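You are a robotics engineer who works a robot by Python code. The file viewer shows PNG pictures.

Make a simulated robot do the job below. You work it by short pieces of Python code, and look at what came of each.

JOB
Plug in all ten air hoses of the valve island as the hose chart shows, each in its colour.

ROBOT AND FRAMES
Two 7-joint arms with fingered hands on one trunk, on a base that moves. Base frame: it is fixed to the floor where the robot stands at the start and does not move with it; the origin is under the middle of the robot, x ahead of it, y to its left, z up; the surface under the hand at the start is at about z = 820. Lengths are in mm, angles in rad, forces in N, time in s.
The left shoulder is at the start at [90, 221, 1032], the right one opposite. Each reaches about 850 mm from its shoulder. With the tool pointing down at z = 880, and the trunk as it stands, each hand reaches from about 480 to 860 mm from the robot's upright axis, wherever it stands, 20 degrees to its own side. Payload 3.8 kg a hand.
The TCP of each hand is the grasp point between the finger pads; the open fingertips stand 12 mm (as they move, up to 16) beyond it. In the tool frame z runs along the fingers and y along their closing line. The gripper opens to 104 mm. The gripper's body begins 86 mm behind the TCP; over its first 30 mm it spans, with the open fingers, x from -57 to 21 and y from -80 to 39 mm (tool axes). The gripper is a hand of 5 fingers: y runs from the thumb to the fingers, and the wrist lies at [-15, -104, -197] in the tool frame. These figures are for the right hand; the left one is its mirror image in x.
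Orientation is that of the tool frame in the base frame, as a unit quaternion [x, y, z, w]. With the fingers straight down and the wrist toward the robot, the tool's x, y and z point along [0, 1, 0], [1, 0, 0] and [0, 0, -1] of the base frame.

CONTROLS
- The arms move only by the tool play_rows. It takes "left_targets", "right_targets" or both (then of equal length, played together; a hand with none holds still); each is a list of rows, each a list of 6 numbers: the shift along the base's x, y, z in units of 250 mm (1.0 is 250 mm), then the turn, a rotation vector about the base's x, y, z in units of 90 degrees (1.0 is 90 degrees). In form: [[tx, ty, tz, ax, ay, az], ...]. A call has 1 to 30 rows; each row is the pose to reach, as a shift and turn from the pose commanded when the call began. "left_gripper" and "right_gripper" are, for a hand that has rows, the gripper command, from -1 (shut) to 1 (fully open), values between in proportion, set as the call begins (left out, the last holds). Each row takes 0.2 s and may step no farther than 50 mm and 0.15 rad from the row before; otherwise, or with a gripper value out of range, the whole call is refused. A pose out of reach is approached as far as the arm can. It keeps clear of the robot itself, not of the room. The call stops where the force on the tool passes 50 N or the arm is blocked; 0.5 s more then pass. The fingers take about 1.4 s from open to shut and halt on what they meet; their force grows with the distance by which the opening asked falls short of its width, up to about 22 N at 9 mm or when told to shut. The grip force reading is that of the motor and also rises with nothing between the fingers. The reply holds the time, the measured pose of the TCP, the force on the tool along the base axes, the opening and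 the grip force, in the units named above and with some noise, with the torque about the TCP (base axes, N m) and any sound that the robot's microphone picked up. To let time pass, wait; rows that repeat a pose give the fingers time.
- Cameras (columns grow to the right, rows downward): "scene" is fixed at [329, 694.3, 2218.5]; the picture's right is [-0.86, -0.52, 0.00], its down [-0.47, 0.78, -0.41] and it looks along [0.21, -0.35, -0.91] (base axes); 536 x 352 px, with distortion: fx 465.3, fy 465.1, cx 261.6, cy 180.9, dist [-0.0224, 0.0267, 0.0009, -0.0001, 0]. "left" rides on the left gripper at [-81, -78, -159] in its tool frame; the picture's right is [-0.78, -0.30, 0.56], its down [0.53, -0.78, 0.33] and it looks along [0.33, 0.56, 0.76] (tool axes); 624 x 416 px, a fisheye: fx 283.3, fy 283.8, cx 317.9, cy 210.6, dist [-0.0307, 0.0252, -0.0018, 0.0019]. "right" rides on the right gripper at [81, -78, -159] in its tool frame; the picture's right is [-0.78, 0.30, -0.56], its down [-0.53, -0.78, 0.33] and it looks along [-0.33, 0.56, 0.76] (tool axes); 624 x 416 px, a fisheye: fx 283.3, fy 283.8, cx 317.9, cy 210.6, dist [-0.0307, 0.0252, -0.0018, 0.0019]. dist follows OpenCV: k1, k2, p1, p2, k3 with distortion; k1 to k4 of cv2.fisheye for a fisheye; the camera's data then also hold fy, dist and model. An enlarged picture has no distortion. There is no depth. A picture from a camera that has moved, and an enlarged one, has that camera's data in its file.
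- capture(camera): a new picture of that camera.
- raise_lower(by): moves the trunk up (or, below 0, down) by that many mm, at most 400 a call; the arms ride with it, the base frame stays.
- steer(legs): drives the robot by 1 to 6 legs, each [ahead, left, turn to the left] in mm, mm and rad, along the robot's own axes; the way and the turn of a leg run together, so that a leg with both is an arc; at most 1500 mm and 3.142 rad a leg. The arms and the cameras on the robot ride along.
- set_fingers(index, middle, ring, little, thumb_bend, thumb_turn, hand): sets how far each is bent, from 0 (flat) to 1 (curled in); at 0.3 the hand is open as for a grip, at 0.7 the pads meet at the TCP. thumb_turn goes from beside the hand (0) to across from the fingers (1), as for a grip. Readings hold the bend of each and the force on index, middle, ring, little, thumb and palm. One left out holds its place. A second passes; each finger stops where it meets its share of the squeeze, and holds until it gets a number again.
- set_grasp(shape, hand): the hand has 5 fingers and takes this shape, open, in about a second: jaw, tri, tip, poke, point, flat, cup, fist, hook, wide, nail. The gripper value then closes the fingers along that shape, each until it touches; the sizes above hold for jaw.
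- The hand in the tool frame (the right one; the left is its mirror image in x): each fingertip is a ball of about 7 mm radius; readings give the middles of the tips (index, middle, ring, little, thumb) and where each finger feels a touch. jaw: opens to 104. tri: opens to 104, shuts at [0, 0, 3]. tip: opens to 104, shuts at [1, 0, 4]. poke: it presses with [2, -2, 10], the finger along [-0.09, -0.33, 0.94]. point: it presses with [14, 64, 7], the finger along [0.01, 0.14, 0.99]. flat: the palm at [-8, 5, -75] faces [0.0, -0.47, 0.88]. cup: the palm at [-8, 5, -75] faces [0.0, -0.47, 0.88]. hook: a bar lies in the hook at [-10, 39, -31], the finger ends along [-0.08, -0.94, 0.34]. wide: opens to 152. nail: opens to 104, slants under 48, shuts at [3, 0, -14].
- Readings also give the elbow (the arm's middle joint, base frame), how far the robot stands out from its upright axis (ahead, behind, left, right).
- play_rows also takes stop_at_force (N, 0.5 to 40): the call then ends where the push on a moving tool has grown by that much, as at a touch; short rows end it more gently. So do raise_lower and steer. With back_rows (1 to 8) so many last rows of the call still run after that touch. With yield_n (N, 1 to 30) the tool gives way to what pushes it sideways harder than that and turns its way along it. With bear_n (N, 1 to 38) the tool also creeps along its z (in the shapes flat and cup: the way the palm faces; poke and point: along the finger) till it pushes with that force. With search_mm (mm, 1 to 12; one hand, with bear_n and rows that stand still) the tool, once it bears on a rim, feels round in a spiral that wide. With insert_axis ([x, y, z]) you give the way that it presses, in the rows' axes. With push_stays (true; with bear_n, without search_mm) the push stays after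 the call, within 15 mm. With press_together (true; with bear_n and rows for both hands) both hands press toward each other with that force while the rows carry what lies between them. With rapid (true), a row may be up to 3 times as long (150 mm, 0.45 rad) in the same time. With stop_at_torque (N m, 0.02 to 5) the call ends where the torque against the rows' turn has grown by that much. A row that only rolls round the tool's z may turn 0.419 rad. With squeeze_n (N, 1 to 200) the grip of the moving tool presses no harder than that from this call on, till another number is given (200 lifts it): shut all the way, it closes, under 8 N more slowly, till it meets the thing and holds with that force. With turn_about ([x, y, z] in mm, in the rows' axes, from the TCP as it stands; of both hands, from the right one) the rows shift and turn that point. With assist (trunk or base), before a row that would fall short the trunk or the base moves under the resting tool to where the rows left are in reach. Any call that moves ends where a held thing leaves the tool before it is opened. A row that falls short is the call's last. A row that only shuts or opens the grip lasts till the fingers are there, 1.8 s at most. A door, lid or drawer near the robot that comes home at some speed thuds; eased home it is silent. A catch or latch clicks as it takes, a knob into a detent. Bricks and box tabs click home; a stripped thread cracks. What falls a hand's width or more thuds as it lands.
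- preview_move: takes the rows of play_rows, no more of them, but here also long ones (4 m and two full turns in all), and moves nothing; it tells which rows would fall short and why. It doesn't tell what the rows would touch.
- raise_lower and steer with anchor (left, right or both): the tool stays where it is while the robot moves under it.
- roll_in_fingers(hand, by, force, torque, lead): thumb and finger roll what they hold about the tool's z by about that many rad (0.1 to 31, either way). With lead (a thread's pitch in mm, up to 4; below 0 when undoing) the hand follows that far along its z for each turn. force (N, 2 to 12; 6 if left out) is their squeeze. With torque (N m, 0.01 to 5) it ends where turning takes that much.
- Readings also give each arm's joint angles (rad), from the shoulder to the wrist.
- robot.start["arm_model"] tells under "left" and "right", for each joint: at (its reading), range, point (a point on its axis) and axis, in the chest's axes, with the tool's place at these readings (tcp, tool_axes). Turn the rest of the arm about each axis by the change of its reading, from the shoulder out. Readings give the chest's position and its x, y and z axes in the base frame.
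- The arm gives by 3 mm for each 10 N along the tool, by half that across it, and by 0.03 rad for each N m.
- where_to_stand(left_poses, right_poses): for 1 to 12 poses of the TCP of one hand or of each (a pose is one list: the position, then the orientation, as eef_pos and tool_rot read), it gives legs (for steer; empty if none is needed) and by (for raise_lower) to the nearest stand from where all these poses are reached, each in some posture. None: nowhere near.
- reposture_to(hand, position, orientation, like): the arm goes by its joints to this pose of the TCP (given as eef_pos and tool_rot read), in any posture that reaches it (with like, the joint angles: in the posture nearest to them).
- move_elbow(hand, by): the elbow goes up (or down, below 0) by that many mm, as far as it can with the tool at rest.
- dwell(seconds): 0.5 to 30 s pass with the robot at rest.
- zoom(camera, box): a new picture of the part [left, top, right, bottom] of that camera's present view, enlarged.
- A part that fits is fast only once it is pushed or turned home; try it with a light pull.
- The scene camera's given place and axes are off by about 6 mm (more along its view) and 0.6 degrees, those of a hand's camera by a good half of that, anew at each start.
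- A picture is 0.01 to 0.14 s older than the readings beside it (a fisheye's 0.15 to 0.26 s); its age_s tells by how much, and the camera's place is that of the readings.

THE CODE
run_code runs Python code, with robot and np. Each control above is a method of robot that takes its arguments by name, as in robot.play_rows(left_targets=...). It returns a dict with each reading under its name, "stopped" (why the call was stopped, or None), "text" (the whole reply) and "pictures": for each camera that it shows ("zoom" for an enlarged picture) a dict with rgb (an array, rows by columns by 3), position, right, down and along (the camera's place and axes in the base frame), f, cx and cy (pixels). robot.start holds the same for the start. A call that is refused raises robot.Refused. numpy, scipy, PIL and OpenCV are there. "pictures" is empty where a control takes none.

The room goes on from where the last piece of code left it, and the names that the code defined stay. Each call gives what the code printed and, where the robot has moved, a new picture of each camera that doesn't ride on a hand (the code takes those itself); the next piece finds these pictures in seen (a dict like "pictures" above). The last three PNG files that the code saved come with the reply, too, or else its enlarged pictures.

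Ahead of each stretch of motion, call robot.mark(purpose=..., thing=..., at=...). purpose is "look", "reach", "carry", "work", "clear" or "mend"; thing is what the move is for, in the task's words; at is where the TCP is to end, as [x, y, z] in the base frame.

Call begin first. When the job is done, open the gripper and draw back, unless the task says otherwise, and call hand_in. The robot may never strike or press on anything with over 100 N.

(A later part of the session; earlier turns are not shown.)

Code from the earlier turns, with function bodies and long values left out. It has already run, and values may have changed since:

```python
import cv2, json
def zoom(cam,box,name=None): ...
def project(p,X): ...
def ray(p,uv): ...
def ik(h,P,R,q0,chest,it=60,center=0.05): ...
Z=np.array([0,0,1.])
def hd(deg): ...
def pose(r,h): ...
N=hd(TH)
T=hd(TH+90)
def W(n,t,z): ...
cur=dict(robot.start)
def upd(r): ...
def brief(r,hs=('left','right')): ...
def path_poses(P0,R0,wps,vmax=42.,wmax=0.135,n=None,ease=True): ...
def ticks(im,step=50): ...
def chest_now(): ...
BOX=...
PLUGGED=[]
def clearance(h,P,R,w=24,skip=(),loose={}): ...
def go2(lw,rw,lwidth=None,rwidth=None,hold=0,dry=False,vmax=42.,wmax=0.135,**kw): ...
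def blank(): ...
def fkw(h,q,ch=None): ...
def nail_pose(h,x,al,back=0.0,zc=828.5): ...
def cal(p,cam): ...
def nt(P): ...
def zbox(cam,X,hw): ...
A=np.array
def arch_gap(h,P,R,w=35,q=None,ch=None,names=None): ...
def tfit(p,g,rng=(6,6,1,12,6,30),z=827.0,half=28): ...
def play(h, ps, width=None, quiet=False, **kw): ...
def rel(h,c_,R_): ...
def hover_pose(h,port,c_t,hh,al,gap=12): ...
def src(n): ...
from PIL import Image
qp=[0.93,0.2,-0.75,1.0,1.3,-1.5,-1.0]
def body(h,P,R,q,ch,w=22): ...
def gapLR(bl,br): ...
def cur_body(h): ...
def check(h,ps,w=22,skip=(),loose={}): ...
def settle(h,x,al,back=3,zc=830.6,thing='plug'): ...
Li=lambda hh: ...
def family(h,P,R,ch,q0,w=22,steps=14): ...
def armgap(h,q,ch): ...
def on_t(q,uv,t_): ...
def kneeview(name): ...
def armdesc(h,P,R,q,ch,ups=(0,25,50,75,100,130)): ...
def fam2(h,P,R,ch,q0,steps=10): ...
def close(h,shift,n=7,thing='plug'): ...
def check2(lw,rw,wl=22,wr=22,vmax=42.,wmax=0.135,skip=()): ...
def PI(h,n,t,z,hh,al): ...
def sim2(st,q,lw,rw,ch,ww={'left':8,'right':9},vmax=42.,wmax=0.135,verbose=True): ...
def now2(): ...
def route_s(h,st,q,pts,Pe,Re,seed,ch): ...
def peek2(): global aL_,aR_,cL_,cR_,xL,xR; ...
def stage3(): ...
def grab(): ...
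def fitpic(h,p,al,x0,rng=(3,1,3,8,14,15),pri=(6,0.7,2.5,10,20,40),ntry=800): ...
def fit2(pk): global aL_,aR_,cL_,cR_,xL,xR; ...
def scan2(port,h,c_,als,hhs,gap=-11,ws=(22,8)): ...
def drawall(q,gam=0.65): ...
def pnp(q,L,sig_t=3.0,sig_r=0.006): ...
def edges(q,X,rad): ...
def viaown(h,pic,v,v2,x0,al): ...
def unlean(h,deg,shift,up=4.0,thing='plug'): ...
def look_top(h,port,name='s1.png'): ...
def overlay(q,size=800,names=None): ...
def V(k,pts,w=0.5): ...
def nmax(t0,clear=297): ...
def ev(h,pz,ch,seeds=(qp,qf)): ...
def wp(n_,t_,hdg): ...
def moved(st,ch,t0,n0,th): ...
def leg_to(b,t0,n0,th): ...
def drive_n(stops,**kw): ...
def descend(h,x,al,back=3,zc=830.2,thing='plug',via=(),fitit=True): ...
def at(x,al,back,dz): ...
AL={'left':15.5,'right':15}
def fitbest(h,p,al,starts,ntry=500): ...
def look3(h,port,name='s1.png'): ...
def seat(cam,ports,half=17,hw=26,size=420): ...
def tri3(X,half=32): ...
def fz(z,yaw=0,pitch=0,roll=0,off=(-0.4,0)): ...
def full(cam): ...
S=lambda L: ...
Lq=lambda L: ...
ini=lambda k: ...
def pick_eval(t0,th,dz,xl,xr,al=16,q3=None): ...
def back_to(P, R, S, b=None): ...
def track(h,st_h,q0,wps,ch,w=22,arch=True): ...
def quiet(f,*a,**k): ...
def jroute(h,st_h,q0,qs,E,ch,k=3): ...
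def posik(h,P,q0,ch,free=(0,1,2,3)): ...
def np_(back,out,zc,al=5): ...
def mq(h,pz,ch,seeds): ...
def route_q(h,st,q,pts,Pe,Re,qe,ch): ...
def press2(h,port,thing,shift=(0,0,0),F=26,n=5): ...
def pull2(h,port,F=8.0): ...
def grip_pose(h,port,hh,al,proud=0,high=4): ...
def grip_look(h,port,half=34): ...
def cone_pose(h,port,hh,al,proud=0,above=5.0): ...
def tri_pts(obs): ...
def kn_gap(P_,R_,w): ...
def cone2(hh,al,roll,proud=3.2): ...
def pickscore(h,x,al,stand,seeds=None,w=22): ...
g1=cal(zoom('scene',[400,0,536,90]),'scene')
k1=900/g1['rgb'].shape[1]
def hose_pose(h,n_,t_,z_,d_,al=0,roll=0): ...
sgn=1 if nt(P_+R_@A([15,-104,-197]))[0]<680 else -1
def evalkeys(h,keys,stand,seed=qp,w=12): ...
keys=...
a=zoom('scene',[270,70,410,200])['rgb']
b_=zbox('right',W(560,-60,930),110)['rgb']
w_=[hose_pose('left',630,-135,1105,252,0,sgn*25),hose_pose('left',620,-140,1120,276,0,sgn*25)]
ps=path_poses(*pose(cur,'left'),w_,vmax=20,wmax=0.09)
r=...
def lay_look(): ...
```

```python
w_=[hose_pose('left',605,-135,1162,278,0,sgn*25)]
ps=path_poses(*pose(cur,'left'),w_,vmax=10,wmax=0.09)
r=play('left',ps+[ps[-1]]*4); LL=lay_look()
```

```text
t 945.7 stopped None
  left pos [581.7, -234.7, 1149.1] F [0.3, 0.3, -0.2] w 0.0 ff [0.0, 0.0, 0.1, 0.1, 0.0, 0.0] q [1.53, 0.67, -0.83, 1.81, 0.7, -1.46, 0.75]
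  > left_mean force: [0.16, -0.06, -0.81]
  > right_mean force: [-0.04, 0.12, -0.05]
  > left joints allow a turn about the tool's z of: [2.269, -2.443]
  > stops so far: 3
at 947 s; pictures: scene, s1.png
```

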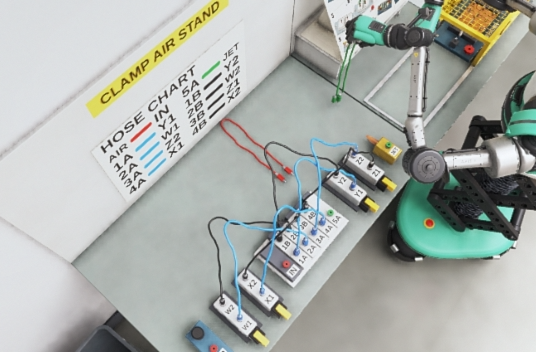

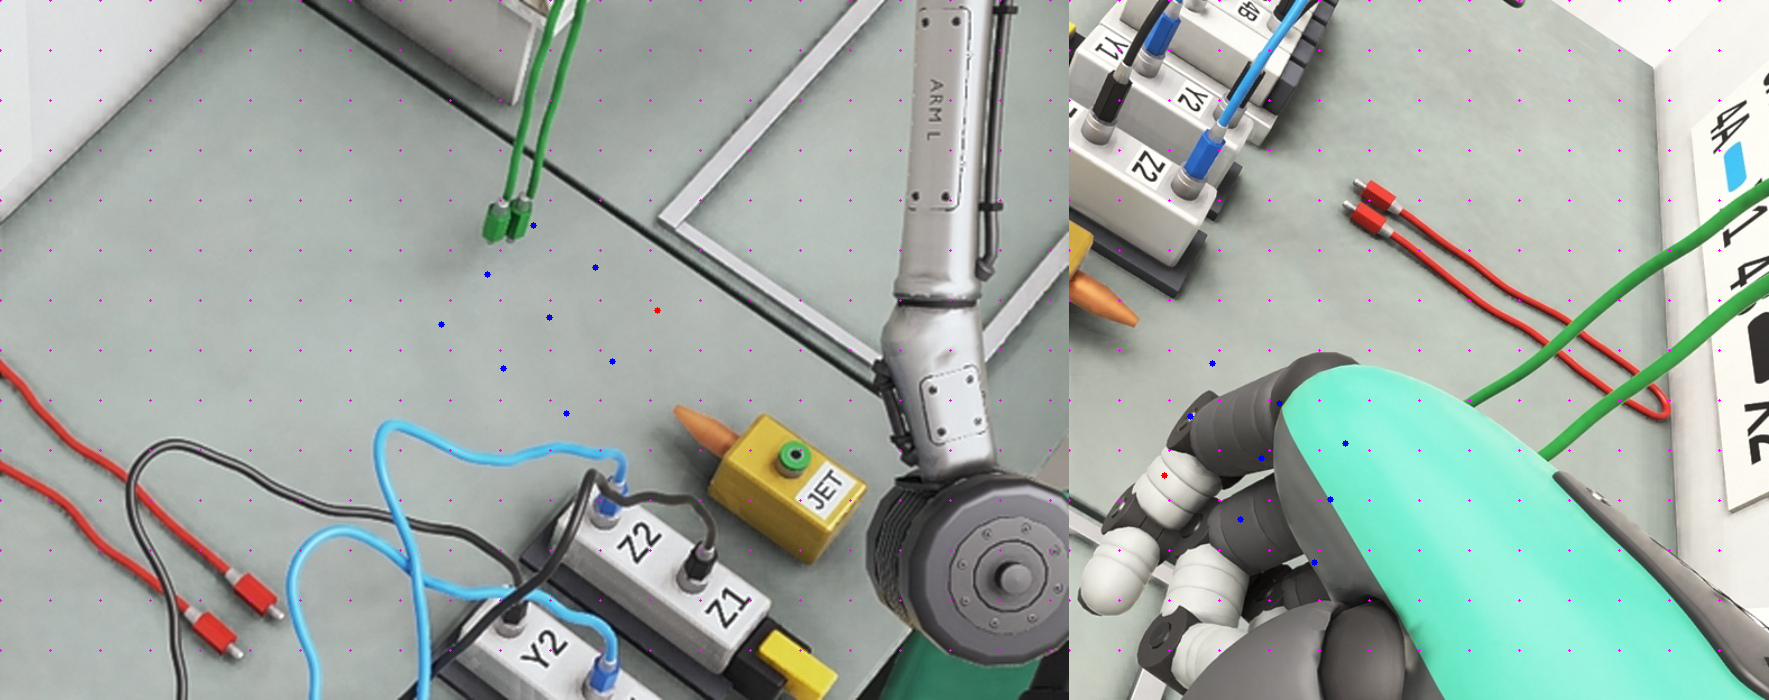

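```python
A_=hose_pose('left',490,-146,1158,278,0,sgn*25)
ps=path_poses(*pose(cur,'left'),[A_],n=7)+[A_,hose_pose('left',492,-145,1143,278,0,sgn*25),hose_pose('left',500,-142,1128,278,0,sgn*25)]
arc=[hose_pose('left',495+302*np.sin(a)*0.9925,-118+302*np.sin(a)*0.122-20*np.cos(a)**3,822+302*np.cos(a),277,0,sgn*25) for a in np.radians([10,25,40,55,70,84.5])]
ps2=path_poses(*ps[-1],arc,vmax=32)
if check('left',ps+ps2,w=4): r=play('left',ps+ps2+[ps2[-1]])
LL=lay_look()
```

```text
other (136, 'cam', 'curl', 16) | fixed [(4.1, 'board1', 'cam', 24), (4.3, 'board0', 'cam', 25), (7.5, 'board2', 'cam', 23)] | arches [(69, 'K4', 'arm', [378, 47, 994], 20), (80, 'B4', 'arm', [423, 36, 983], 22)] | 26 rows every row is in reach
t 956.0 stopped None
  left pos [773.7, -212.6, 837.5] F [-0.3, -0.1, 0.3] w 0.0 ff [0.1, 0.1, 0.0, 0.1, 0.0, 0.2] q [1.32, 0.21, -0.97, 0.61, 0.52, -0.45, 0.48]
  > left joints allow a turn about the tool's z of: [0.0, -0.698]
  > stops so far: 3
at 956 s; pictures: scene, s1.png
```

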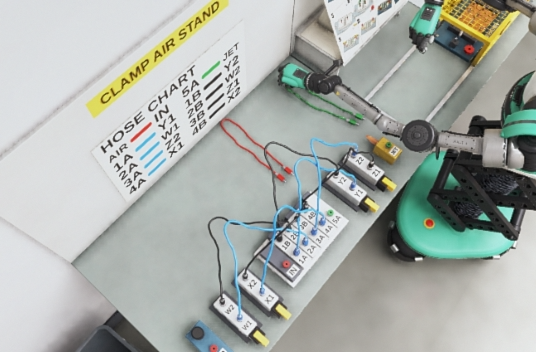

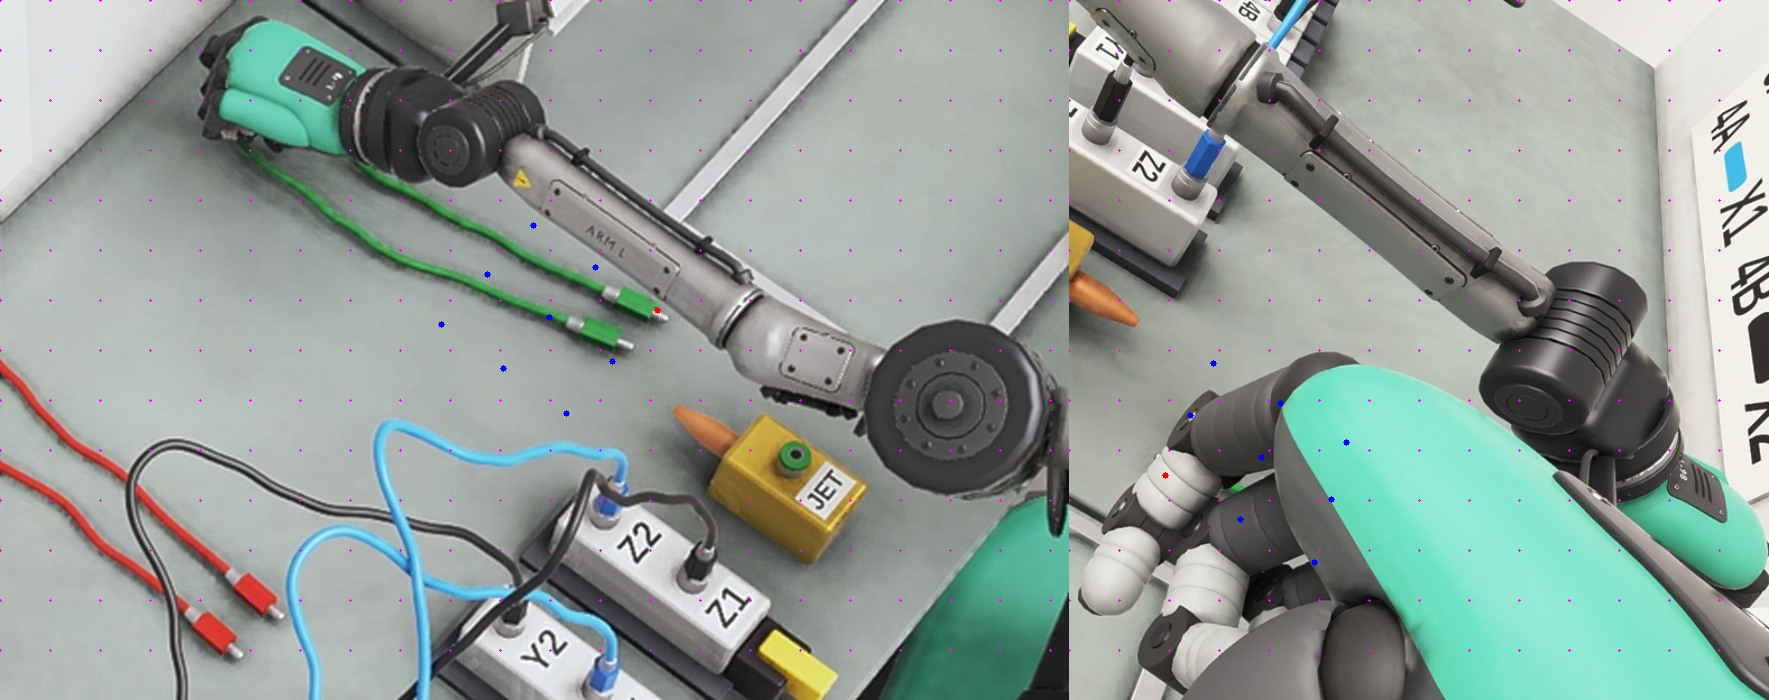

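```python
a,ka=LL[0],LL[1]
def on(u,v,z=827): 
    dv=ray(a,A([u/ka,v/ka])); return a['position']+dv*(z-a['position'][2])/dv[2]
def plug_from(cone,tip,mid):
    c_=on(*mid); d_=on(*tip)-on(*cone); return (round(c_[0],1),round(c_[1],1),round(np.degrees(np.arctan2(d_[1],d_[0]))%360,1))
Ga=plug_from((568,322),(633,346),(601,333)); Gb=plug_from((604,291),(668,318),(636,304)); print(Ga,Gb,nt(A([Ga[0],Ga[1],0])),nt(A([Gb[0],Gb[1],0])))
lat=np.cross(hd(Ga[2]),Z); Ph,Rh=nail_pose('left',Ga,10,30,852); Ph=Ph+lat*3
P,R=pose(cur,'left')
ps=[(P+[0,0,-4],R)]*3+path_poses(P+[0,0,-4],R,[(P+[-8,8,30],R),hose_pose('left',700,-70,905,250,0,sgn*15),hose_pose('left',590,-95,890,205,8,0),(Ph,Rh)]); ps+=[ps[-1]]
if check('left',ps[3:],w=22):
    robot.mark(purpose='clear',thing='bend of the green hose',at=[float(v) for v in ps[4][0]]); r=play('left',ps[:5],width=22,quiet=True)
    robot.mark(purpose='reach',thing='left plug of the green hose',at=[float(v) for v in Ph-[0,0,22]]); r=play('left',ps[5:])
    p_=zbox('left',A([(Ga[0]+Gb[0])/2,(Ga[1]+Gb[1])/2,827.]),70); ya,ca,Ra_,i1=tfit(p_,Ga,rng=(9,9,1,14,6,30)); yb,cb,Rb_,i2=tfit(p_,Gb,rng=(9,9,1,14,6,30))
    Image.fromarray(np.hstack([i1,i2,cv2.resize(p_['rgb'],(420,420),interpolation=cv2.INTER_AREA)])).save('s1.png'); rel('left',ca,Ra_)
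else: blank()
```

```text
(np.float64(490.8), np.float64(-193.6), np.float64(187.0)) (np.float64(481.1), np.float64(-224.8), np.float64(183.7)) [516, -108, 0] [512, -141, 0]
other (203, 'cam', 'curl', 2) | fixed [(8.5, 'board1', 'cam', 0), (12.5, 'board2', 'cam', 0), (12.6, 'board0', 'cam', 0)] | arches [(12, 'B4', 'arm', [423, 49, 1001], 13), (15, 'K4', 'arm', [380, 52, 1000], 13)] | 15 rows every row is in reach
t 960.4 stopped None
  left pos [518.7, -186.7, 838.0] F [0.1, 0.6, -0.5] w 22.6 ff [0.0, 0.0, 0.1, 0.0, 0.0, 0.1] q [1.26, 0.61, -0.95, 1.05, 1.73, -1.54, -1.12]
  > left joints allow a turn about the tool's z of: [0.524, -3.665]
  > stops so far: 3
[ 486.5 -189.4  826.6  188.     5.5   -3.1] score 0.28
[ 478.1 -220.5  826.7  184.4    3.9   -4.5] score 0.28
index lateral 20.9 along -33.3 z 25.0
thumb lateral -17.7 along -35.7 z 26.0
at 960 s; pictures: scene, s1.png
```

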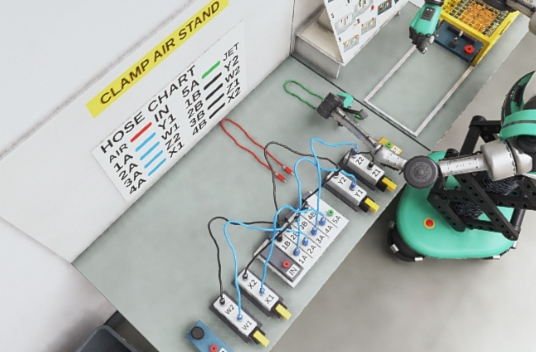

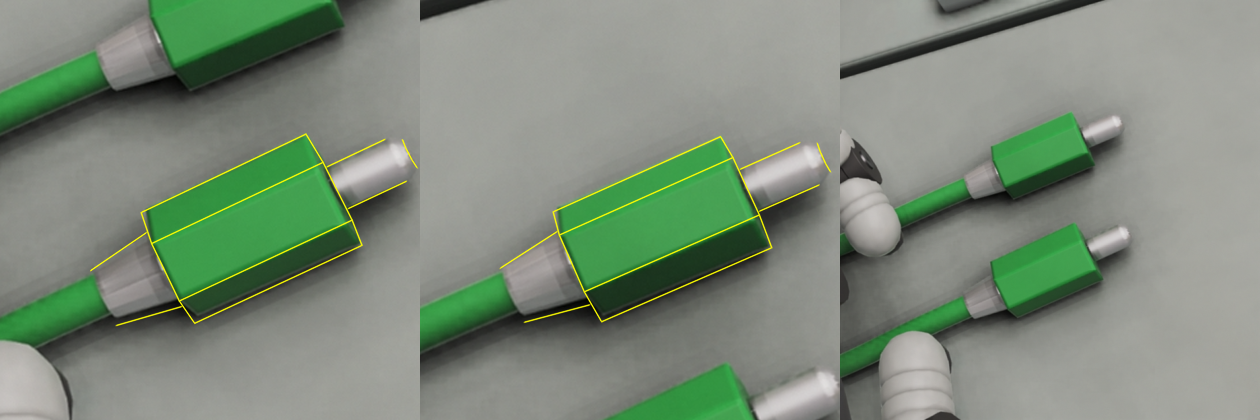

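```python
xa=(487.3,-190.5,187); lat=np.cross(hd(187),Z)
def np_(back,out,zc,al=10):
    P_,R_=nail_pose('left',xa,al,back,zc); return P_+lat*out,R_
ps=[np_(32,5,842),np_(31,6,835),np_(30,6,831),np_(30,6,829.5)]+[np_(*a) for a in ((27,11,829.5),(23,18,829.5,11),(20,24,829.5,12),(19,28,829.5,13),(19,23,832,14),(19,21,834,15),(19,21,834,15))]
r=play('left',ps,stop_at_force=6)
g_=A([xa[0],xa[1],827])+lat*22
p_=zbox('left',g_,70); ya,ca,Ra_,i1=tfit(p_,(g_[0],g_[1],182),rng=(9,9,1,16,6,30))
Image.fromarray(np.hstack([i1,cv2.resize(p_['rgb'],(420,420),interpolation=cv2.INTER_AREA)])).save('s1.png'); rel('left',ca,Ra_)
```

```text
t 963.4 stopped None
  left pos [504.1, -169.0, 818.3] F [-0.4, 0.4, -0.3] w 22.2 ff [0.0, 0.0, 0.0, 0.1, 0.0, 0.1] q [1.23, 0.61, -0.94, 0.99, 1.74, -1.6, -1.15]
  > left joints allow a turn about the tool's z of: [0.524, -3.665]
  > stops so far: 3
[ 4.804e+02 -1.697e+02  8.272e+02  1.755e+02  2.600e+00  4.000e-01] score 0.35
index lateral 15.2 along -26.7 z 4.4
thumb lateral -22.1 along -21.8 z 5.7
at 964 s; pictures: scene, s1.png
```

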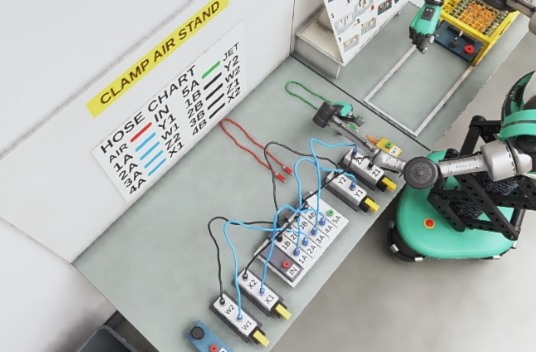

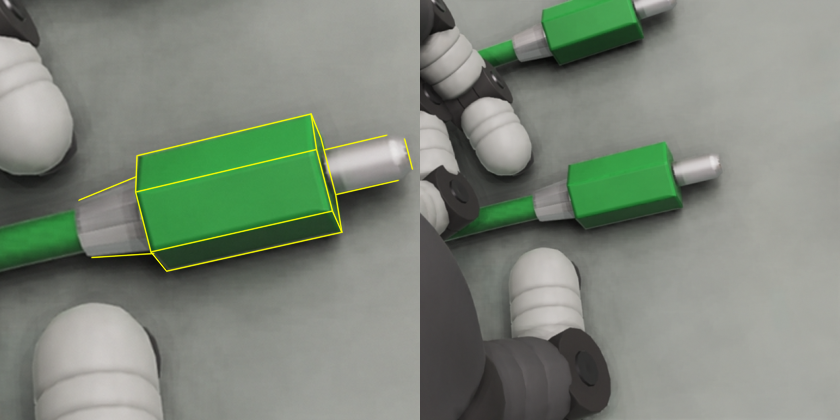

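```python
xa=(480.4,-169.7,176)
ps=[nail_pose('left',(xa[0],xa[1],hd_),al_,b_,z_) for b_,z_,hd_,al_ in ((21,834,181,17),(13,834,177,18),(6,832.5,176,19),(4.5,830.2,176,19),(4.5,830.2,176,19))]
print(check('left',ps))
robot.mark(purpose='reach',thing='left plug of the green hose',at=[float(v) for v in ps[-1][0]])
r=play('left',ps,stop_at_force=5)
p_=zbox('left',A([xa[0],xa[1],827.]),60); ya,ca,Ra_,i1=tfit(p_,xa,rng=(5,5,1,10,5,35))
Image.fromarray(np.hstack([i1,cv2.resize(p_['rgb'],(420,420),interpolation=cv2.INTER_AREA)])).save('s1.png'); rel('left',ca,Ra_)
```

```text
other (262, 'palm', 'idx', 2) | fixed [(2.9, 'table', 'idx', 3), (51.7, 'hZ2', 'cam', 3), (54.4, 'Z', 'thumb', 3)] | arches [(2, 'B4', 'arm', [422, 44, 996], 0), (10, 'K4', 'arm', [378, 47, 994], 0)] | 5 rows every row is in reach
True
t 965.1 stopped None
  left pos [479.8, -170.4, 815.6] F [-0.4, -0.2, 0.2] w 22.2 ff [0.1, 0.0, 0.0, 0.0, 0.1, 0.1] q [1.26, 0.55, -0.98, 0.91, 1.74, -1.75, -1.28]
  > left joints allow a turn about the tool's z of: [0.349, -3.84]
  > stops so far: 3
[ 4.788e+02 -1.685e+02  8.266e+02  1.769e+02  6.000e+00  5.000e-01] score 0.30
index lateral 19.8 along -1.3 z 2.2
thumb lateral -17.5 along -4.8 z 3.5
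at 965 s; pictures: scene, s1.png
```

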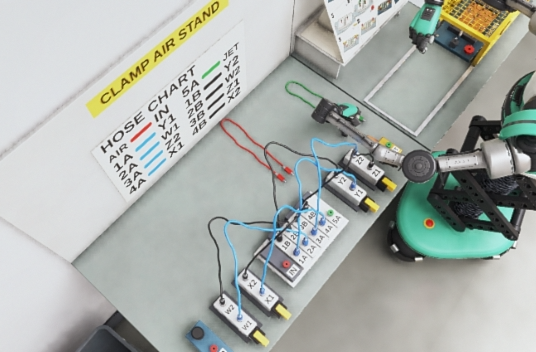

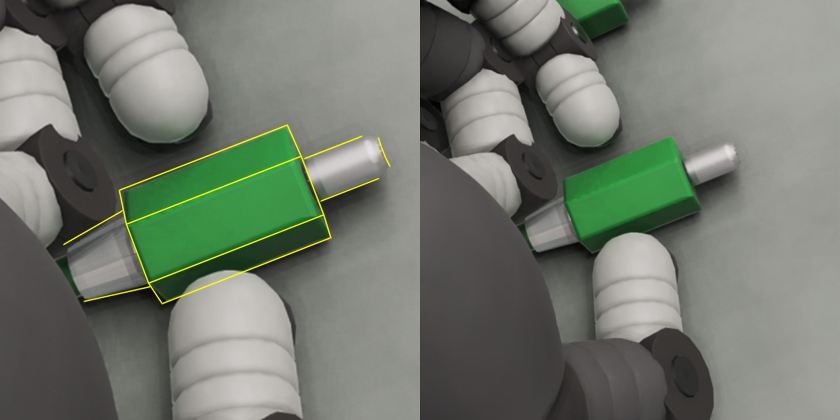

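```python
r=close('left',[0.8,1.0,0],n=7); print(cur.get('left_touch'))
AL['left']=19; pkL=grab()
cL_,aL_,xL,i1=fitbest('left',pkL['left'],19,[[3,0,-3,0,0,0],[3,0,-3,0,0,20],[3,0,-3,0,0,-20]])
Image.fromarray(i1).save('s1.png')
Gb=(479.5,-222,184); P,R=pose(cur,'left'); ch=chest_now()
for dt,dn,dz_ in ((45,0,60),(55,20,80),(55,30,110)):
    Pl=P+T*dt+N*dn+[0,0,dz_]; ql=ik('left',Pl,R,cur['left_joint angles'],ch,it=30,center=0)[0]
    for al in (19,):
        pr=nail_pose('right',Gb,al,4,830.2); qr,e_,m,_=ik('right',*pr,qp,ch,it=50,center=0.02)
        print(dt,dn,dz_,arch_gap('left',Pl,R,8,ql,ch)[:2],'| R',round(e_),qr.round(2),clearance('right',*pr,22)[:2],gapLR(body('left',Pl,R,ql,ch,8),body('right',*pr,qr,ch,22)))
```

```text
close: t 966.9 w 8.5 motor 22.2 [19.8, 0.0, 0.0, 0.0, 20.3, 0.0] F [-0.5, -0.9, 2.0] [481.4, -169.0, 816.7] None
[[-2.6, 6.4, -9.8], None, None, None, [-4.0, -7.8, -11.5]]
left [ 2.7  0.5 -3.5  0.8 -1.4 -8.2] score 0.30 centre [-4.6 -0.2 -8.3] axis [-0.953  0.013  0.302] alpha 17.6
45 0 60 [(12, 'B4', 'arm', [430, 75, 1027]), (17, 'K4', 'arm', [387, 71, 1022])] | R 17 [ 1.36 -0.27 -0.95  0.45  1.47 -1.4  -0.94] [(2.9, 'table', 'idx'), (14.9, 'board1', 'flange')] (20, 'idx', 'palm')
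55 20 80 [(37, 'B4', 'arm', [434, 80, 1031]), (47, 'K4', 'arm', [387, 71, 1022])] | R 17 [ 1.36 -0.27 -0.95  0.45  1.47 -1.4  -0.94] [(2.9, 'table', 'idx'), (14.9, 'board1', 'flange')] (39, 'idx', 'palm')
55 30 110 [(70, 'B4', 'arm', [437, 86, 1035]), (77, 'K4', 'arm', [414, 118, 1106])] | R 17 [ 1.36 -0.27 -0.95  0.45  1.47 -1.4  -0.94] [(2.9, 'table', 'idx'), (14.9, 'board1', 'flange')] (59, 'idx', 'palm')
at 967 s; pictures: scene, s1.png
```

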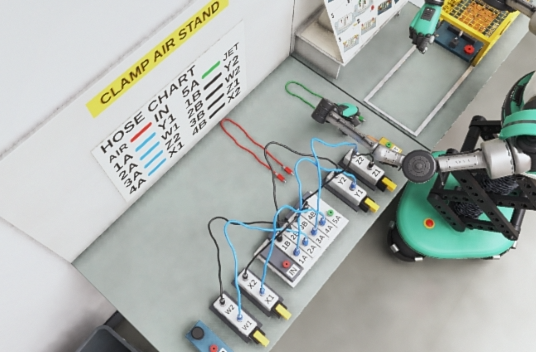

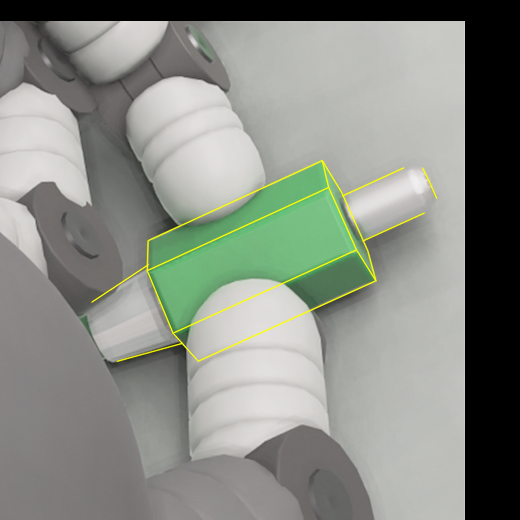

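```python
lw=[(P+[0,0,12],R),(P+T*25+N*5+[0,0,42],R),(P+T*55+N*12+[0,0,68],R)]
xb=(472,-222,178); Pr,Rr=nail_pose('right',xb,16,4,864)
rw=[(W(480,-290,960),Rr),(W(500,-190,900),Rr),(Pr,Rr)]
if check2(lw,rw,wl=8):
    robot.mark(purpose='reach',thing='right plug of the green hose',at=[float(v) for v in Pr-[0,0,34]])
    r=go2(lw,rw,hold=1)
    p_=zbox('right',A([xb[0],xb[1],827.]),70); yb,cb,Rb_,i1=tfit(p_,(472,-222,188),rng=(12,9,1,16,6,30),half=34)
    Image.fromarray(np.hstack([i1,cv2.resize(p_['rgb'],(420,420),interpolation=cv2.INTER_AREA),cv2.resize(grab()['left']['rgb'],(420,420),interpolation=cv2.INTER_AREA)])).save('s1.png'); rel('right',cb,Rb_)
else: blank()
```

```text
9 rows; hands (22, 'idx', 'idx', 8)
  left margin 0.12 fixed [(10.5, 'table', 'idx', 0), (53.9, 'Z', 'thumb', 0)] arches [(5, 'B4', 'arm', [422, 44, 996], 0), (12, 'K4', 'arm', [378, 47, 994], 0), (91, 'K3', 'arm', [463, 140, 981], 4)]
  right margin 0.28 fixed [(36.7, 'table', 'idx', 8), (40.2, 'frame', 'thumb', 8)] arches [(128, 'B4', 'idx', [431, 20, 918], 8), (172, 'K4', 'idx', [366, 21, 918], 8), (212, 'K3', 'idx', [431, 115, 918], 8)]
9 rows: ['every row is in reach']
t 968.5 stopped stopped in row 6 (right hand): the arm was blocked; the commanded pose is now the measured one
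  left pos [489.1, -147.8, 856.2] F [-0.9, 0.3, -0.5] w 8.0 ff [18.8, 0.1, 0.0, 0.0, 18.0, 0.0] q [1.35, 0.56, -0.99, 0.84, 1.77, -1.83, -1.29]
  right pos [439.5, -328.1, 936.8] F [1.1, 0.4, 0.4] w 23.2 ff [0.0, 0.0, 0.1, 0.1, 0.1, 0.0] q [1.33, 0.29, -0.97, 1.38, 1.62, -1.5, -0.44]
  > left_touch: [[-2.1, 5.5, -10.9], -, -, -, [-3.3, -8.8, -11.1]]
  > left joints allow a turn about the tool's z of: [0.349, -3.84]
  > right joints allow a turn about the tool's z of: [2.967, -1.047]
  > the right forearm leant on something, up to 22 N
  > stops so far: 4
  > stopped in row 6 (right hand): the arm was blocked; the commanded pose is now the measured one
[ 474.7 -219.5  826.9  175.3   11.    18.4] score 0.13
index lateral 90.5 along 1.2 z 123.6
thumb lateral 128.2 along -1.6 z 125.3
at 969 s; pictures: scene, s1.png
```

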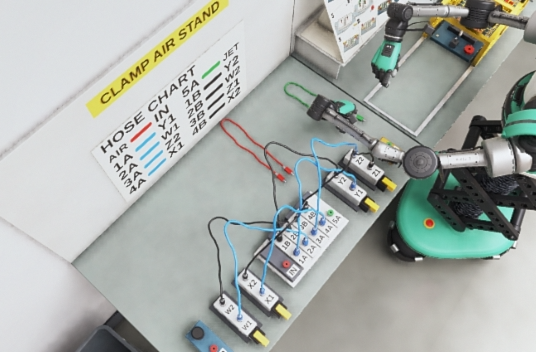

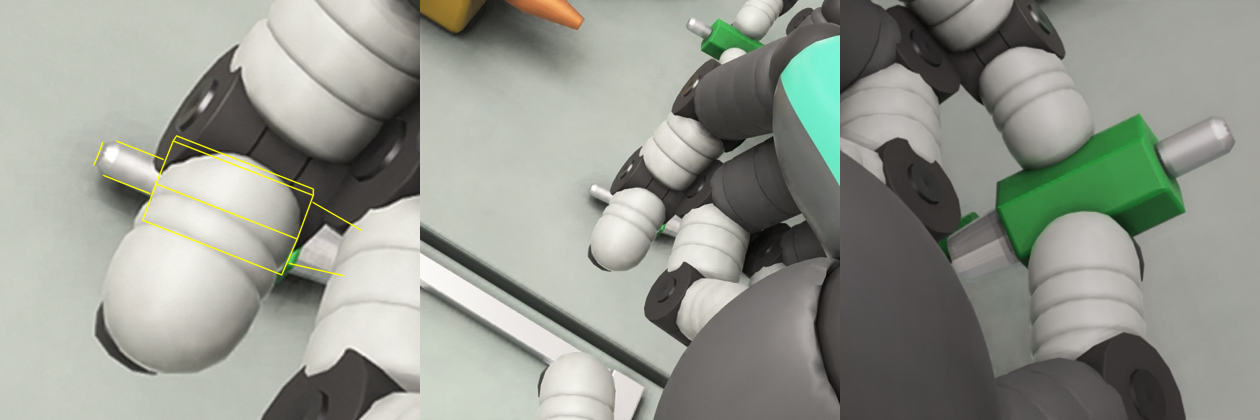

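```python
print(nt(cur['right_elbow']),cur['text'][-600:])
g1b=cal(zoom('scene',[400,0,536,90]),'scene')
i1=cv2.resize(g1['rgb'],None,fx=k1,fy=k1,interpolation=cv2.INTER_CUBIC); i2=cv2.resize(g1b['rgb'],None,fx=k1,fy=k1,interpolation=cv2.INTER_CUBIC)
Image.fromarray(np.hstack([ticks(i1),ticks(i2)])).save('s1.png')
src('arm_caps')
q=zbox('left',W(420,-650,950),70); Image.fromarray(q['rgb']).save('s2.png')
```

```text
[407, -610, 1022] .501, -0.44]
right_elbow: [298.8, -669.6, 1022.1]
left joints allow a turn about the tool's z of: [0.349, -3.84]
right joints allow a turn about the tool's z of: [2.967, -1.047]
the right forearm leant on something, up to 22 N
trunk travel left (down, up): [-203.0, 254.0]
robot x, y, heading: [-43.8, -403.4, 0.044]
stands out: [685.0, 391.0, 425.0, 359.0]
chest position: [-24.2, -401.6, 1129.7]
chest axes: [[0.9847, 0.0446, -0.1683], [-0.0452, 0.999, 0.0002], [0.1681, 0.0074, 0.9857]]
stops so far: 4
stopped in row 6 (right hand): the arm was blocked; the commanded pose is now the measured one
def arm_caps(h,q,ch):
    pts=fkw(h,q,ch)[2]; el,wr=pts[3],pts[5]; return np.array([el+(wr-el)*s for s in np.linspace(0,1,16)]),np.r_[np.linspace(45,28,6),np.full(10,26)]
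at 969 s; pictures: s1.png, s2.png
```

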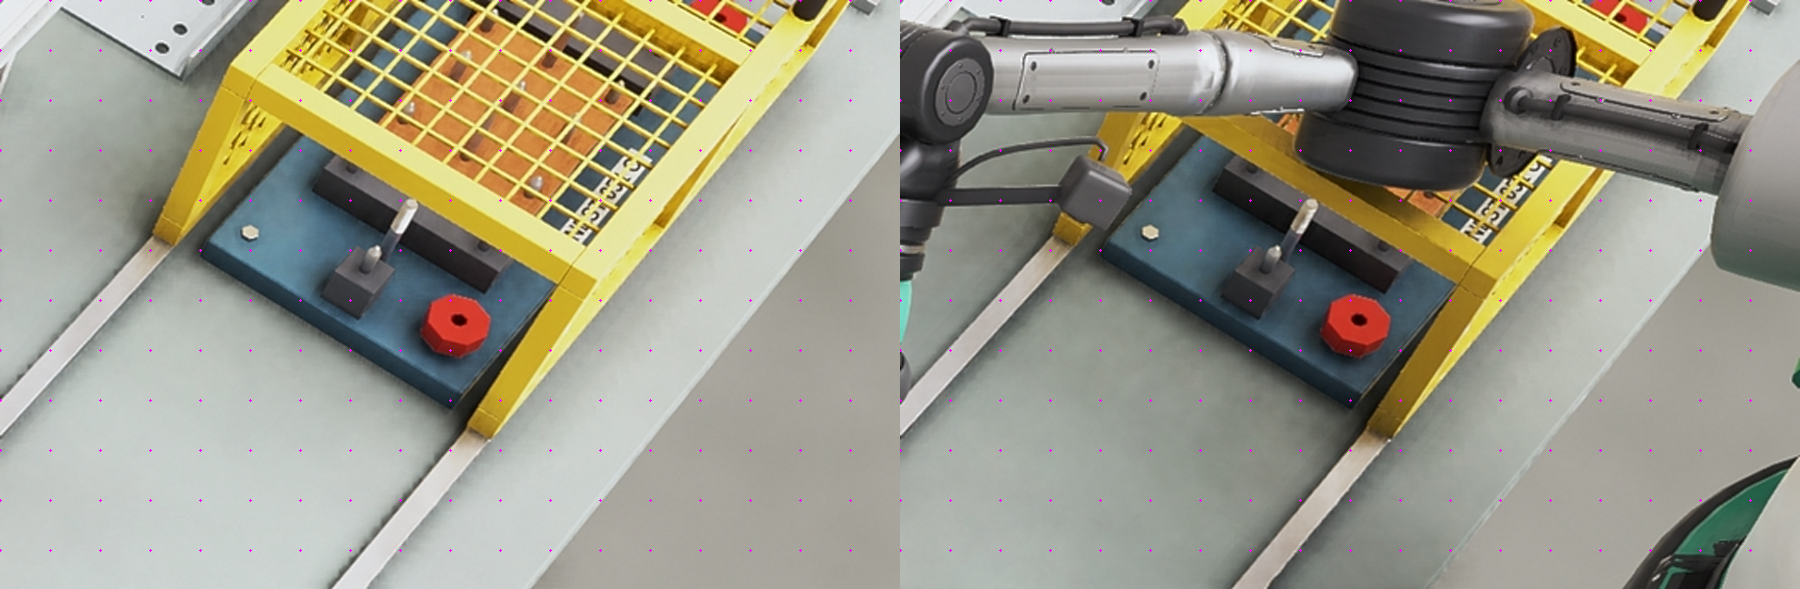

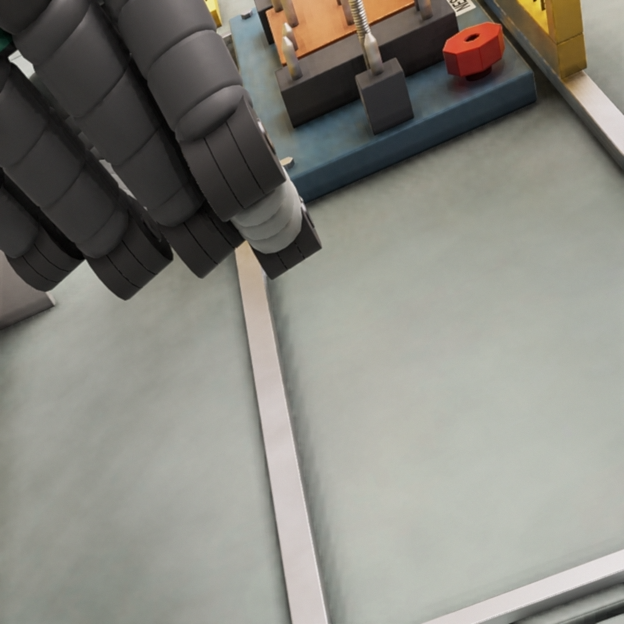

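```python
robot.mark(purpose='mend',thing='right elbow off the guard',at=[float(v) for v in cur['right_eef_pos']])
r=upd(robot.move_elbow(hand='right',by=55)); brief(r,['right']); print(nt(cur['right_elbow']))
def arm_box(h,q_,ch_,names=('cage','shelf','table')+tuple('board%d'%i for i in range(16))):
    pts=fkw(h,q_,ch_)[2]; sh,el,wr=pts[1],pts[3],pts[5]
    X_=np.array([sh+(el-sh)*s for s in np.linspace(0.3,1,8)]+[el+(wr-el)*s for s in np.linspace(0,1,10)]); rr=np.r_[np.full(6,42),50,62,62,45,np.full(6,34),38,45]
    Q=np.c_[X_@N,X_@T,X_[:,2]]; out=[]
    for n_ in names:
        b_=BOX[n_]; out.append((round(float((np.linalg.norm(np.maximum(np.maximum(A(b_[0::2])-Q,Q-A(b_[1::2])),0),axis=1)-rr).min())),n_))
    return min(out)
def arm_path(h,ps,center=0.02):
    q_=A(cur[h+'_joint angles']); ch_=chest_now(); o=[]
    for p_ in ps:
        q_=ik(h,*p_,q_,ch_,it=14,center=center)[0]; o.append((arm_box(h,q_,ch_),nt(fkw(h,q_,ch_)[2][3])))
    return o
Pl,Rl=pose(cur,'left'); lw=[(P+T*55+N*12+[0,0,68],R)]
rw=[(W(500,-185,945),Rr),(W(505,-150,905),Rr),(Pr,Rr)]
for o in arm_path('right',path_poses(*pose(cur,'right'),rw)): print(o)
check2(lw,rw,wl=8); blank()
```

```text
t 969.6 stopped None
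  right pos [440.1, -328.2, 936.0] F [0.4, -1.1, -0.3] w 23.2 ff [0.0, 0.0, 0.0, 0.0, 0.1, 0.0] q [1.53, 0.38, -1.28, 1.38, 1.89, -1.31, -0.48]
  > left_touch: [[-2.2, 5.9, -10.4], -, -, -, [-3.1, -8.4, -11.5]]
  > the right forearm leant on something, up to 13 N
  > stops so far: 4
[417, -629, 1073]
((49, 'cage'), [420, -607, 1079])
((60, 'cage'), [418, -566, 1087])
((70, 'cage'), [410, -531, 1084])
((71, 'board3'), [402, -511, 1071])
((58, 'board2'), [396, -501, 1061])
((53, 'board1'), [393, -498, 1056])
6 rows; hands (15, 'idx', 'idx', 3)
  left margin 0.12 fixed [(44.9, 'table', 'idx', 0), (58.1, 'Z', 'thumb', 0)] arches [(11, 'B4', 'arm', [424, 59, 1012], 0), (18, 'K4', 'arm', [383, 61, 1011], 0), (90, 'K3', 'arm', [458, 136, 976], 0)]
  right margin 0.33 fixed [(36.7, 'table', 'idx', 5), (40.2, 'frame', 'thumb', 5)] arches [(127, 'B4', 'idx', [431, 20, 918], 4), (171, 'K4', 'idx', [366, 21, 918], 4), (211, 'K3', 'idx', [431, 115, 918], 4)]
6 rows: ['every row is in reach']
at 970 s; pictures: scene, b.png
```

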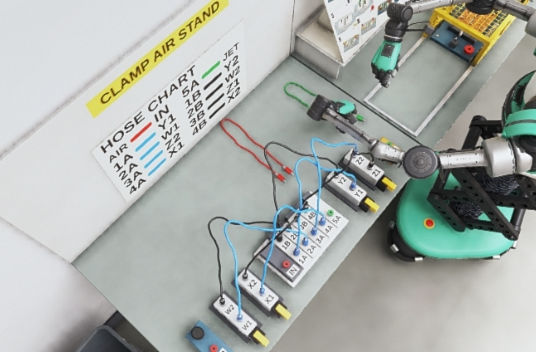

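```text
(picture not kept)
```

```python
lw=[(P+T*60+N*12+[0,0,70],R)]
rw=[(W(500,-190,952),Rr),(W(505,-153,915),Rr),(Pr,Rr)]
robot.mark(purpose='reach',thing='right plug of the green hose',at=[float(v) for v in Pr-[0,0,34]])
r=go2(lw,rw,hold=1,vmax=36); print(nt(cur['right_elbow']),arm_box('right',cur['right_joint angles'],chest_now()))
p_=zbox('right',A([xb[0],xb[1],827.]),70); yb,cb,Rb_,i1=tfit(p_,(472,-222,188),rng=(12,9,1,16,6,30),half=34)
Image.fromarray(np.hstack([i1,cv2.resize(p_['rgb'],(420,420),interpolation=cv2.INTER_AREA),cv2.resize(grab()['left']['rgb'],(420,420),interpolation=cv2.INTER_AREA)])).save('s1.png'); rel('right',cb,Rb_)
```

```text
t 971.5 stopped None
  left pos [502.5, -110.5, 887.8] F [0.4, 0.2, 0.4] w 8.0 ff [19.5, 0.0, 0.0, 0.0, 18.2, 0.1] q [1.47, 0.51, -0.99, 0.62, 1.74, -1.93, -1.4]
  right pos [473.1, -221.2, 848.9] F [0.8, 0.4, 0.5] w 23.2 ff [0.0, 0.0, 0.0, 0.1, 0.0, 0.0] q [1.52, -0.06, -1.43, 0.78, 1.92, -1.18, -0.71]
  > left_touch: [[-1.9, 6.0, -10.4], -, -, -, [-3.3, -7.7, -10.8]]
  > left joints allow a turn about the tool's z of: [0.0, -3.665]
  > right joints allow a turn about the tool's z of: [1.92, -0.175]
  > stops so far: 4
[395, -500, 1060] (54, 'board2')
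[ 475.7 -221.   827.1  180.1    5.5   26.1] score 0.22
index lateral -18.4 along -3.4 z 35.6
thumb lateral 19.9 along -2.4 z 37.0
at 972 s; pictures: scene, s1.png
```

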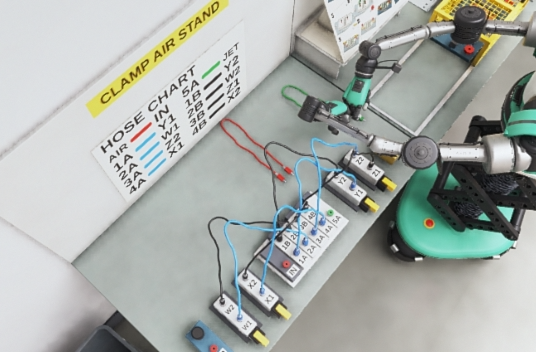

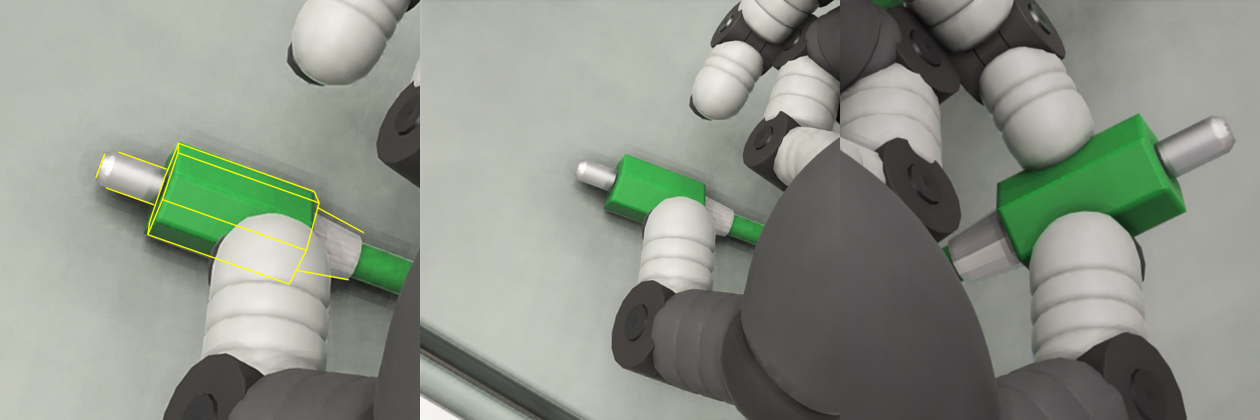

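```python
xb=(475.7,-220.8,180); pk=nail_pose('right',xb,18,4.5,830.2); pp=path_poses(*pose(cur,'right'),[pk],vmax=14)
print(arm_path('right',pp,0.0)); ok=check('right',pp)
if ok: yb,cb,Rb_=settle('right',xb,18,back=4.5,zc=830.2,thing='right plug of the green hose'); print(nt(cur['right_elbow']),arm_box('right',cur['right_joint angles'],chest_now()))
else: blank()
```

```text
[((42, 'board1'), [390, -489, 1055]), ((29, 'board1'), [381, -472, 1053]), ((24, 'board0'), [374, -460, 1052])]
other (32, 'idx', 'idx', 0) | fixed [(2.9, 'table', 'idx', 2), (22.8, 'frame', 'thumb', 2), (26.7, 'board1', 'flange', 2)] | arches [(131, 'B4', 'idx', [431, 20, 918], 0), (175, 'K4', 'idx', [366, 21, 918], 0)] | 3 rows every row is in reach
t 973.3 stopped None
  right pos [479.2, -218.2, 815.1] F [0.6, -0.2, -0.2] w 23.2 ff [0.1, 0.0, 0.0, 0.0, 0.0, 0.1] q [1.48, -0.23, -1.39, 0.44, 1.95, -1.26, -0.91]
  > left_touch: [[-1.6, 5.4, -9.7], -, -, -, [-2.4, -8.0, -11.0]]
  > right joints allow a turn about the tool's z of: [1.92, 0.0]
  > stops so far: 4
[ 475.8 -222.2  826.5  180.2    3.8   -3.3] score 0.30
index lateral -22.8 along -6.1 z 2.3
thumb lateral 15.7 along -6.4 z 3.7
[374, -456, 1052] (24, 'board1')
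at 973 s; pictures: scene, s1.png
```

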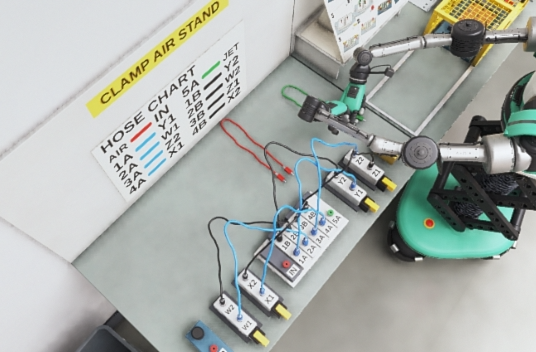

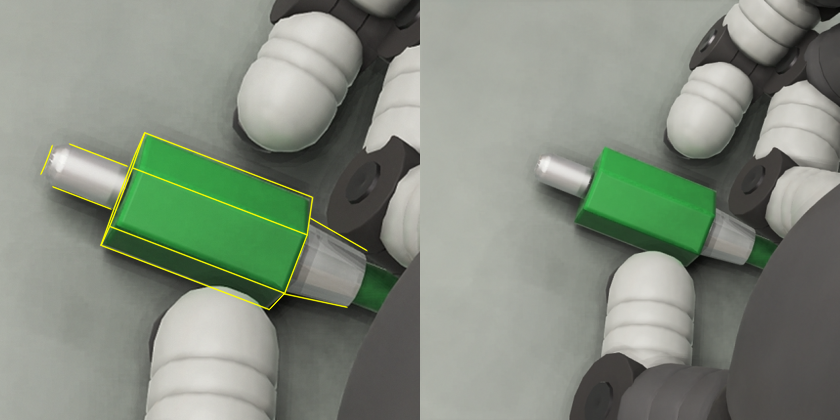

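```python
r=close('right',[-1.0,-3.0,0],n=7); print(cur.get('right_touch'))
AL['right']=18; pk_=grab()
cR_,aR_,xR,i2=fitbest('right',pk_['right'],18,[[4,0,-3,0,0,0],[4,0,-3,0,0,20],[4,0,-3,0,0,-20]])
cL_,aL_,xL,i1=fitpic('left',pk_['left'],19,xL)
Image.fromarray(np.hstack([i1,i2])).save('s1.png')
```

```text
close: t 975.1 w 8.4 motor 9.6 [8.9, 0.0, 0.0, 0.1, 8.6, 0.0] F [-0.1, 0.7, 1.6] [475.8, -221.0, 816.2] None
[[0.9, 5.2, -8.7], None, None, None, [5.6, -9.0, -9.3]]
right [ 2.4  1.1 -6.1 -0.7  2.6  4.1] score 0.30 centre [ 3.6 -1.8 -6. ] axis [0.936 0.012 0.352] alpha 20.6
left [ 2.8  0.1 -3.   2.2 -2.2 -9.9] score 0.36 centre [-4.9 -0.6 -8.8] axis [-0.956  0.039  0.289] alpha 16.8
at 975 s; pictures: scene, s1.png
```

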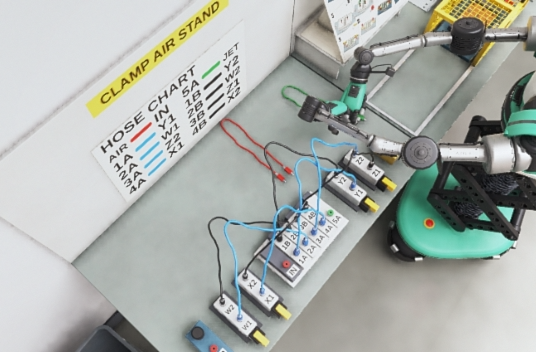

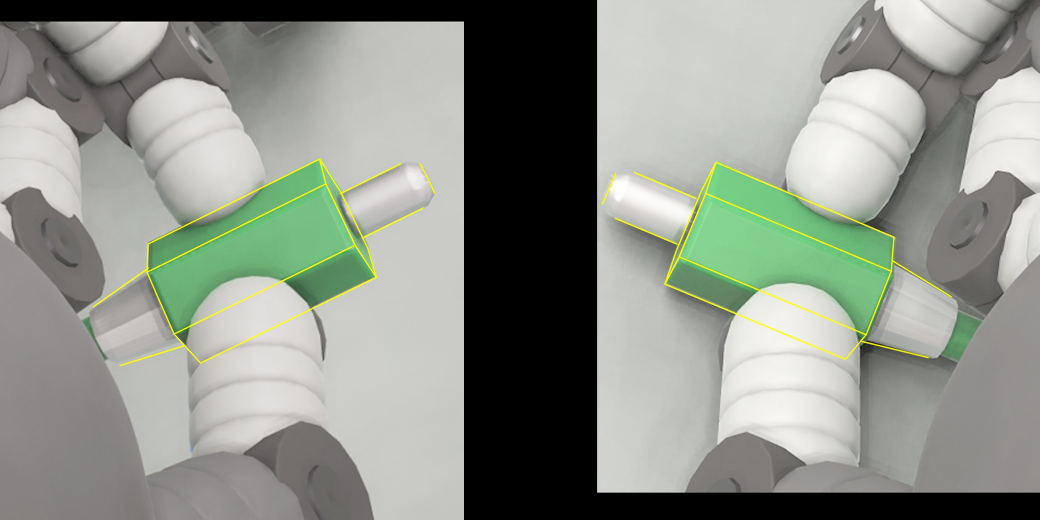

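```python
print(PLUGGED)
scan2('5A','left',cL_,(8,14,18),range(0,91,10))
scan2('JET','right',cR_,(8,14,18),range(-40,61,10))
for hh in (20,30,40,50,60):
    print('L',hh,[arch_gap('left',*hover_pose('left','5A',cL_,hh,15,g),9)[0][:3] for g in (-11,12,60,120,180,250)])
for hh in (-10,10,30):
    print('R',hh,[arch_gap('right',*hover_pose('right','JET',cR_,hh,15,g),9)[0][:3] for g in (-11,12,60,120,180)])
blank()
```

```text
['1B', 'Y2', '2B', 'W2', 'W1', '2A', '1A', 'Y1', '3B', 'Z1', '4B', 'X2', 'Z2', '3A', '4A', 'X1']
5A 8 0:-4.9(P4A/thumb) 10:1.1(P4A/thumb) 20:7.2(P4A/thumb) 30:13.2(P4A/thumb) 40:17.2(isl/thumb) 50:17.5(isl/thumb) 60:17.3(isl/thumb) 70:5.0(table/cam) 80:-3.8(table/cam) 90:-3.8(table/cam)
5A 14 0:-5.5(P4A/thumb) 10:0.4(P4A/thumb) 20:6.5(P4A/thumb) 30:12.5(P4A/thumb) 40:18.0(P4A/thumb) 50:18.6(isl/thumb) 60:18.6(isl/thumb) 70:13.1(Yarm/cam) 80:12.3(PY1/palm) 90:-5.1(Zblk/cam)
5A 18 0:-6.0(P4A/thumb) 10:-0.1(P4A/thumb) 20:5.9(P4A/thumb) 30:11.9(P4A/thumb) 40:17.6(P4A/thumb) 50:19.0(isl/thumb) 60:19.0(isl/thumb) 70:14.7(Yarm/cam) 80:15.1(Yarm/cam) 90:-2.9(Zblk/cam)
JET 8 -40:19.6(Z/palm) -30:25.8(Z/palm) -20:29.4(Z/idx) -10:31.9(Z/idx) 0:35.7(Z/idx) 10:21.2(table/cam) 20:2.9(table/cam) 30:-4.7(table/cam) 40:-7.2(frame/cam) 50:-14.7(frame/cam) 60:-14.7(frame/cam)
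JET 14 -40:26.6(Z/palm) -30:30.2(PZ1/idx) -20:32.1(Z/idx) -10:34.3(Z/idx) 0:37.8(Z/idx) 10:35.0(table/cam) 20:20.0(table/cam) 30:13.4(table/cam) 40:8.3(frame/cam) 50:3.4(frame/cam) 60:3.4(frame/cam)
JET 18 -40:27.7(PZ1/idx) -30:30.5(PZ1/idx) -20:33.9(PZ1/idx) -10:36.0(Z/idx) 0:39.3(Z/idx) 10:43.9(Z/idx) 20:31.8(table/cam) 30:25.7(table/cam) 40:19.9(frame/cam) 50:15.7(frame/cam) 60:15.7(frame/cam)
L 20 [(17, 'B1', 'thumb'), (15, 'B1', 'thumb'), (28, 'B1', 'thumb'), (38, 'K4', 'curl'), (16, 'K4', 'idx'), (30, 'K4', 'idx')]
L 30 [(22, 'B1', 'thumb'), (20, 'B1', 'thumb'), (32, 'B1', 'thumb'), (33, 'K4', 'curl'), (12, 'K4', 'idx'), (26, 'K4', 'idx')]
L 40 [(26, 'B1', 'thumb'), (24, 'B1', 'thumb'), (32, 'B3', 'idx'), (28, 'K4', 'curl'), (9, 'K4', 'idx'), (20, 'K4', 'idx')]
L 50 [(31, 'B1', 'thumb'), (29, 'B1', 'thumb'), (29, 'B3', 'idx'), (22, 'K4', 'curl'), (5, 'K4', 'idx'), (15, 'K4', 'idx')]
L 60 [(29, 'B3', 'curl'), (28, 'B3', 'palm'), (24, 'B3', 'idx'), (17, 'K4', 'curl'), (-1, 'K4', 'curl'), (12, 'K4', 'idx')]
R -10 [(51, 'K4', 'idx'), (50, 'K4', 'idx'), (60, 'K4', 'idx'), (86, 'K4', 'idx'), (123, 'K4', 'idx')]
R 10 [(67, 'K4', 'idx'), (67, 'K4', 'idx'), (76, 'K4', 'idx'), (100, 'K4', 'idx'), (135, 'K4', 'idx')]
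R 30 [(81, 'K4', 'idx'), (79, 'K4', 'idx'), (88, 'K4', 'idx'), (110, 'K4', 'idx'), (143, 'K4', 'idx')]
at 975 s; pictures: b.png
```

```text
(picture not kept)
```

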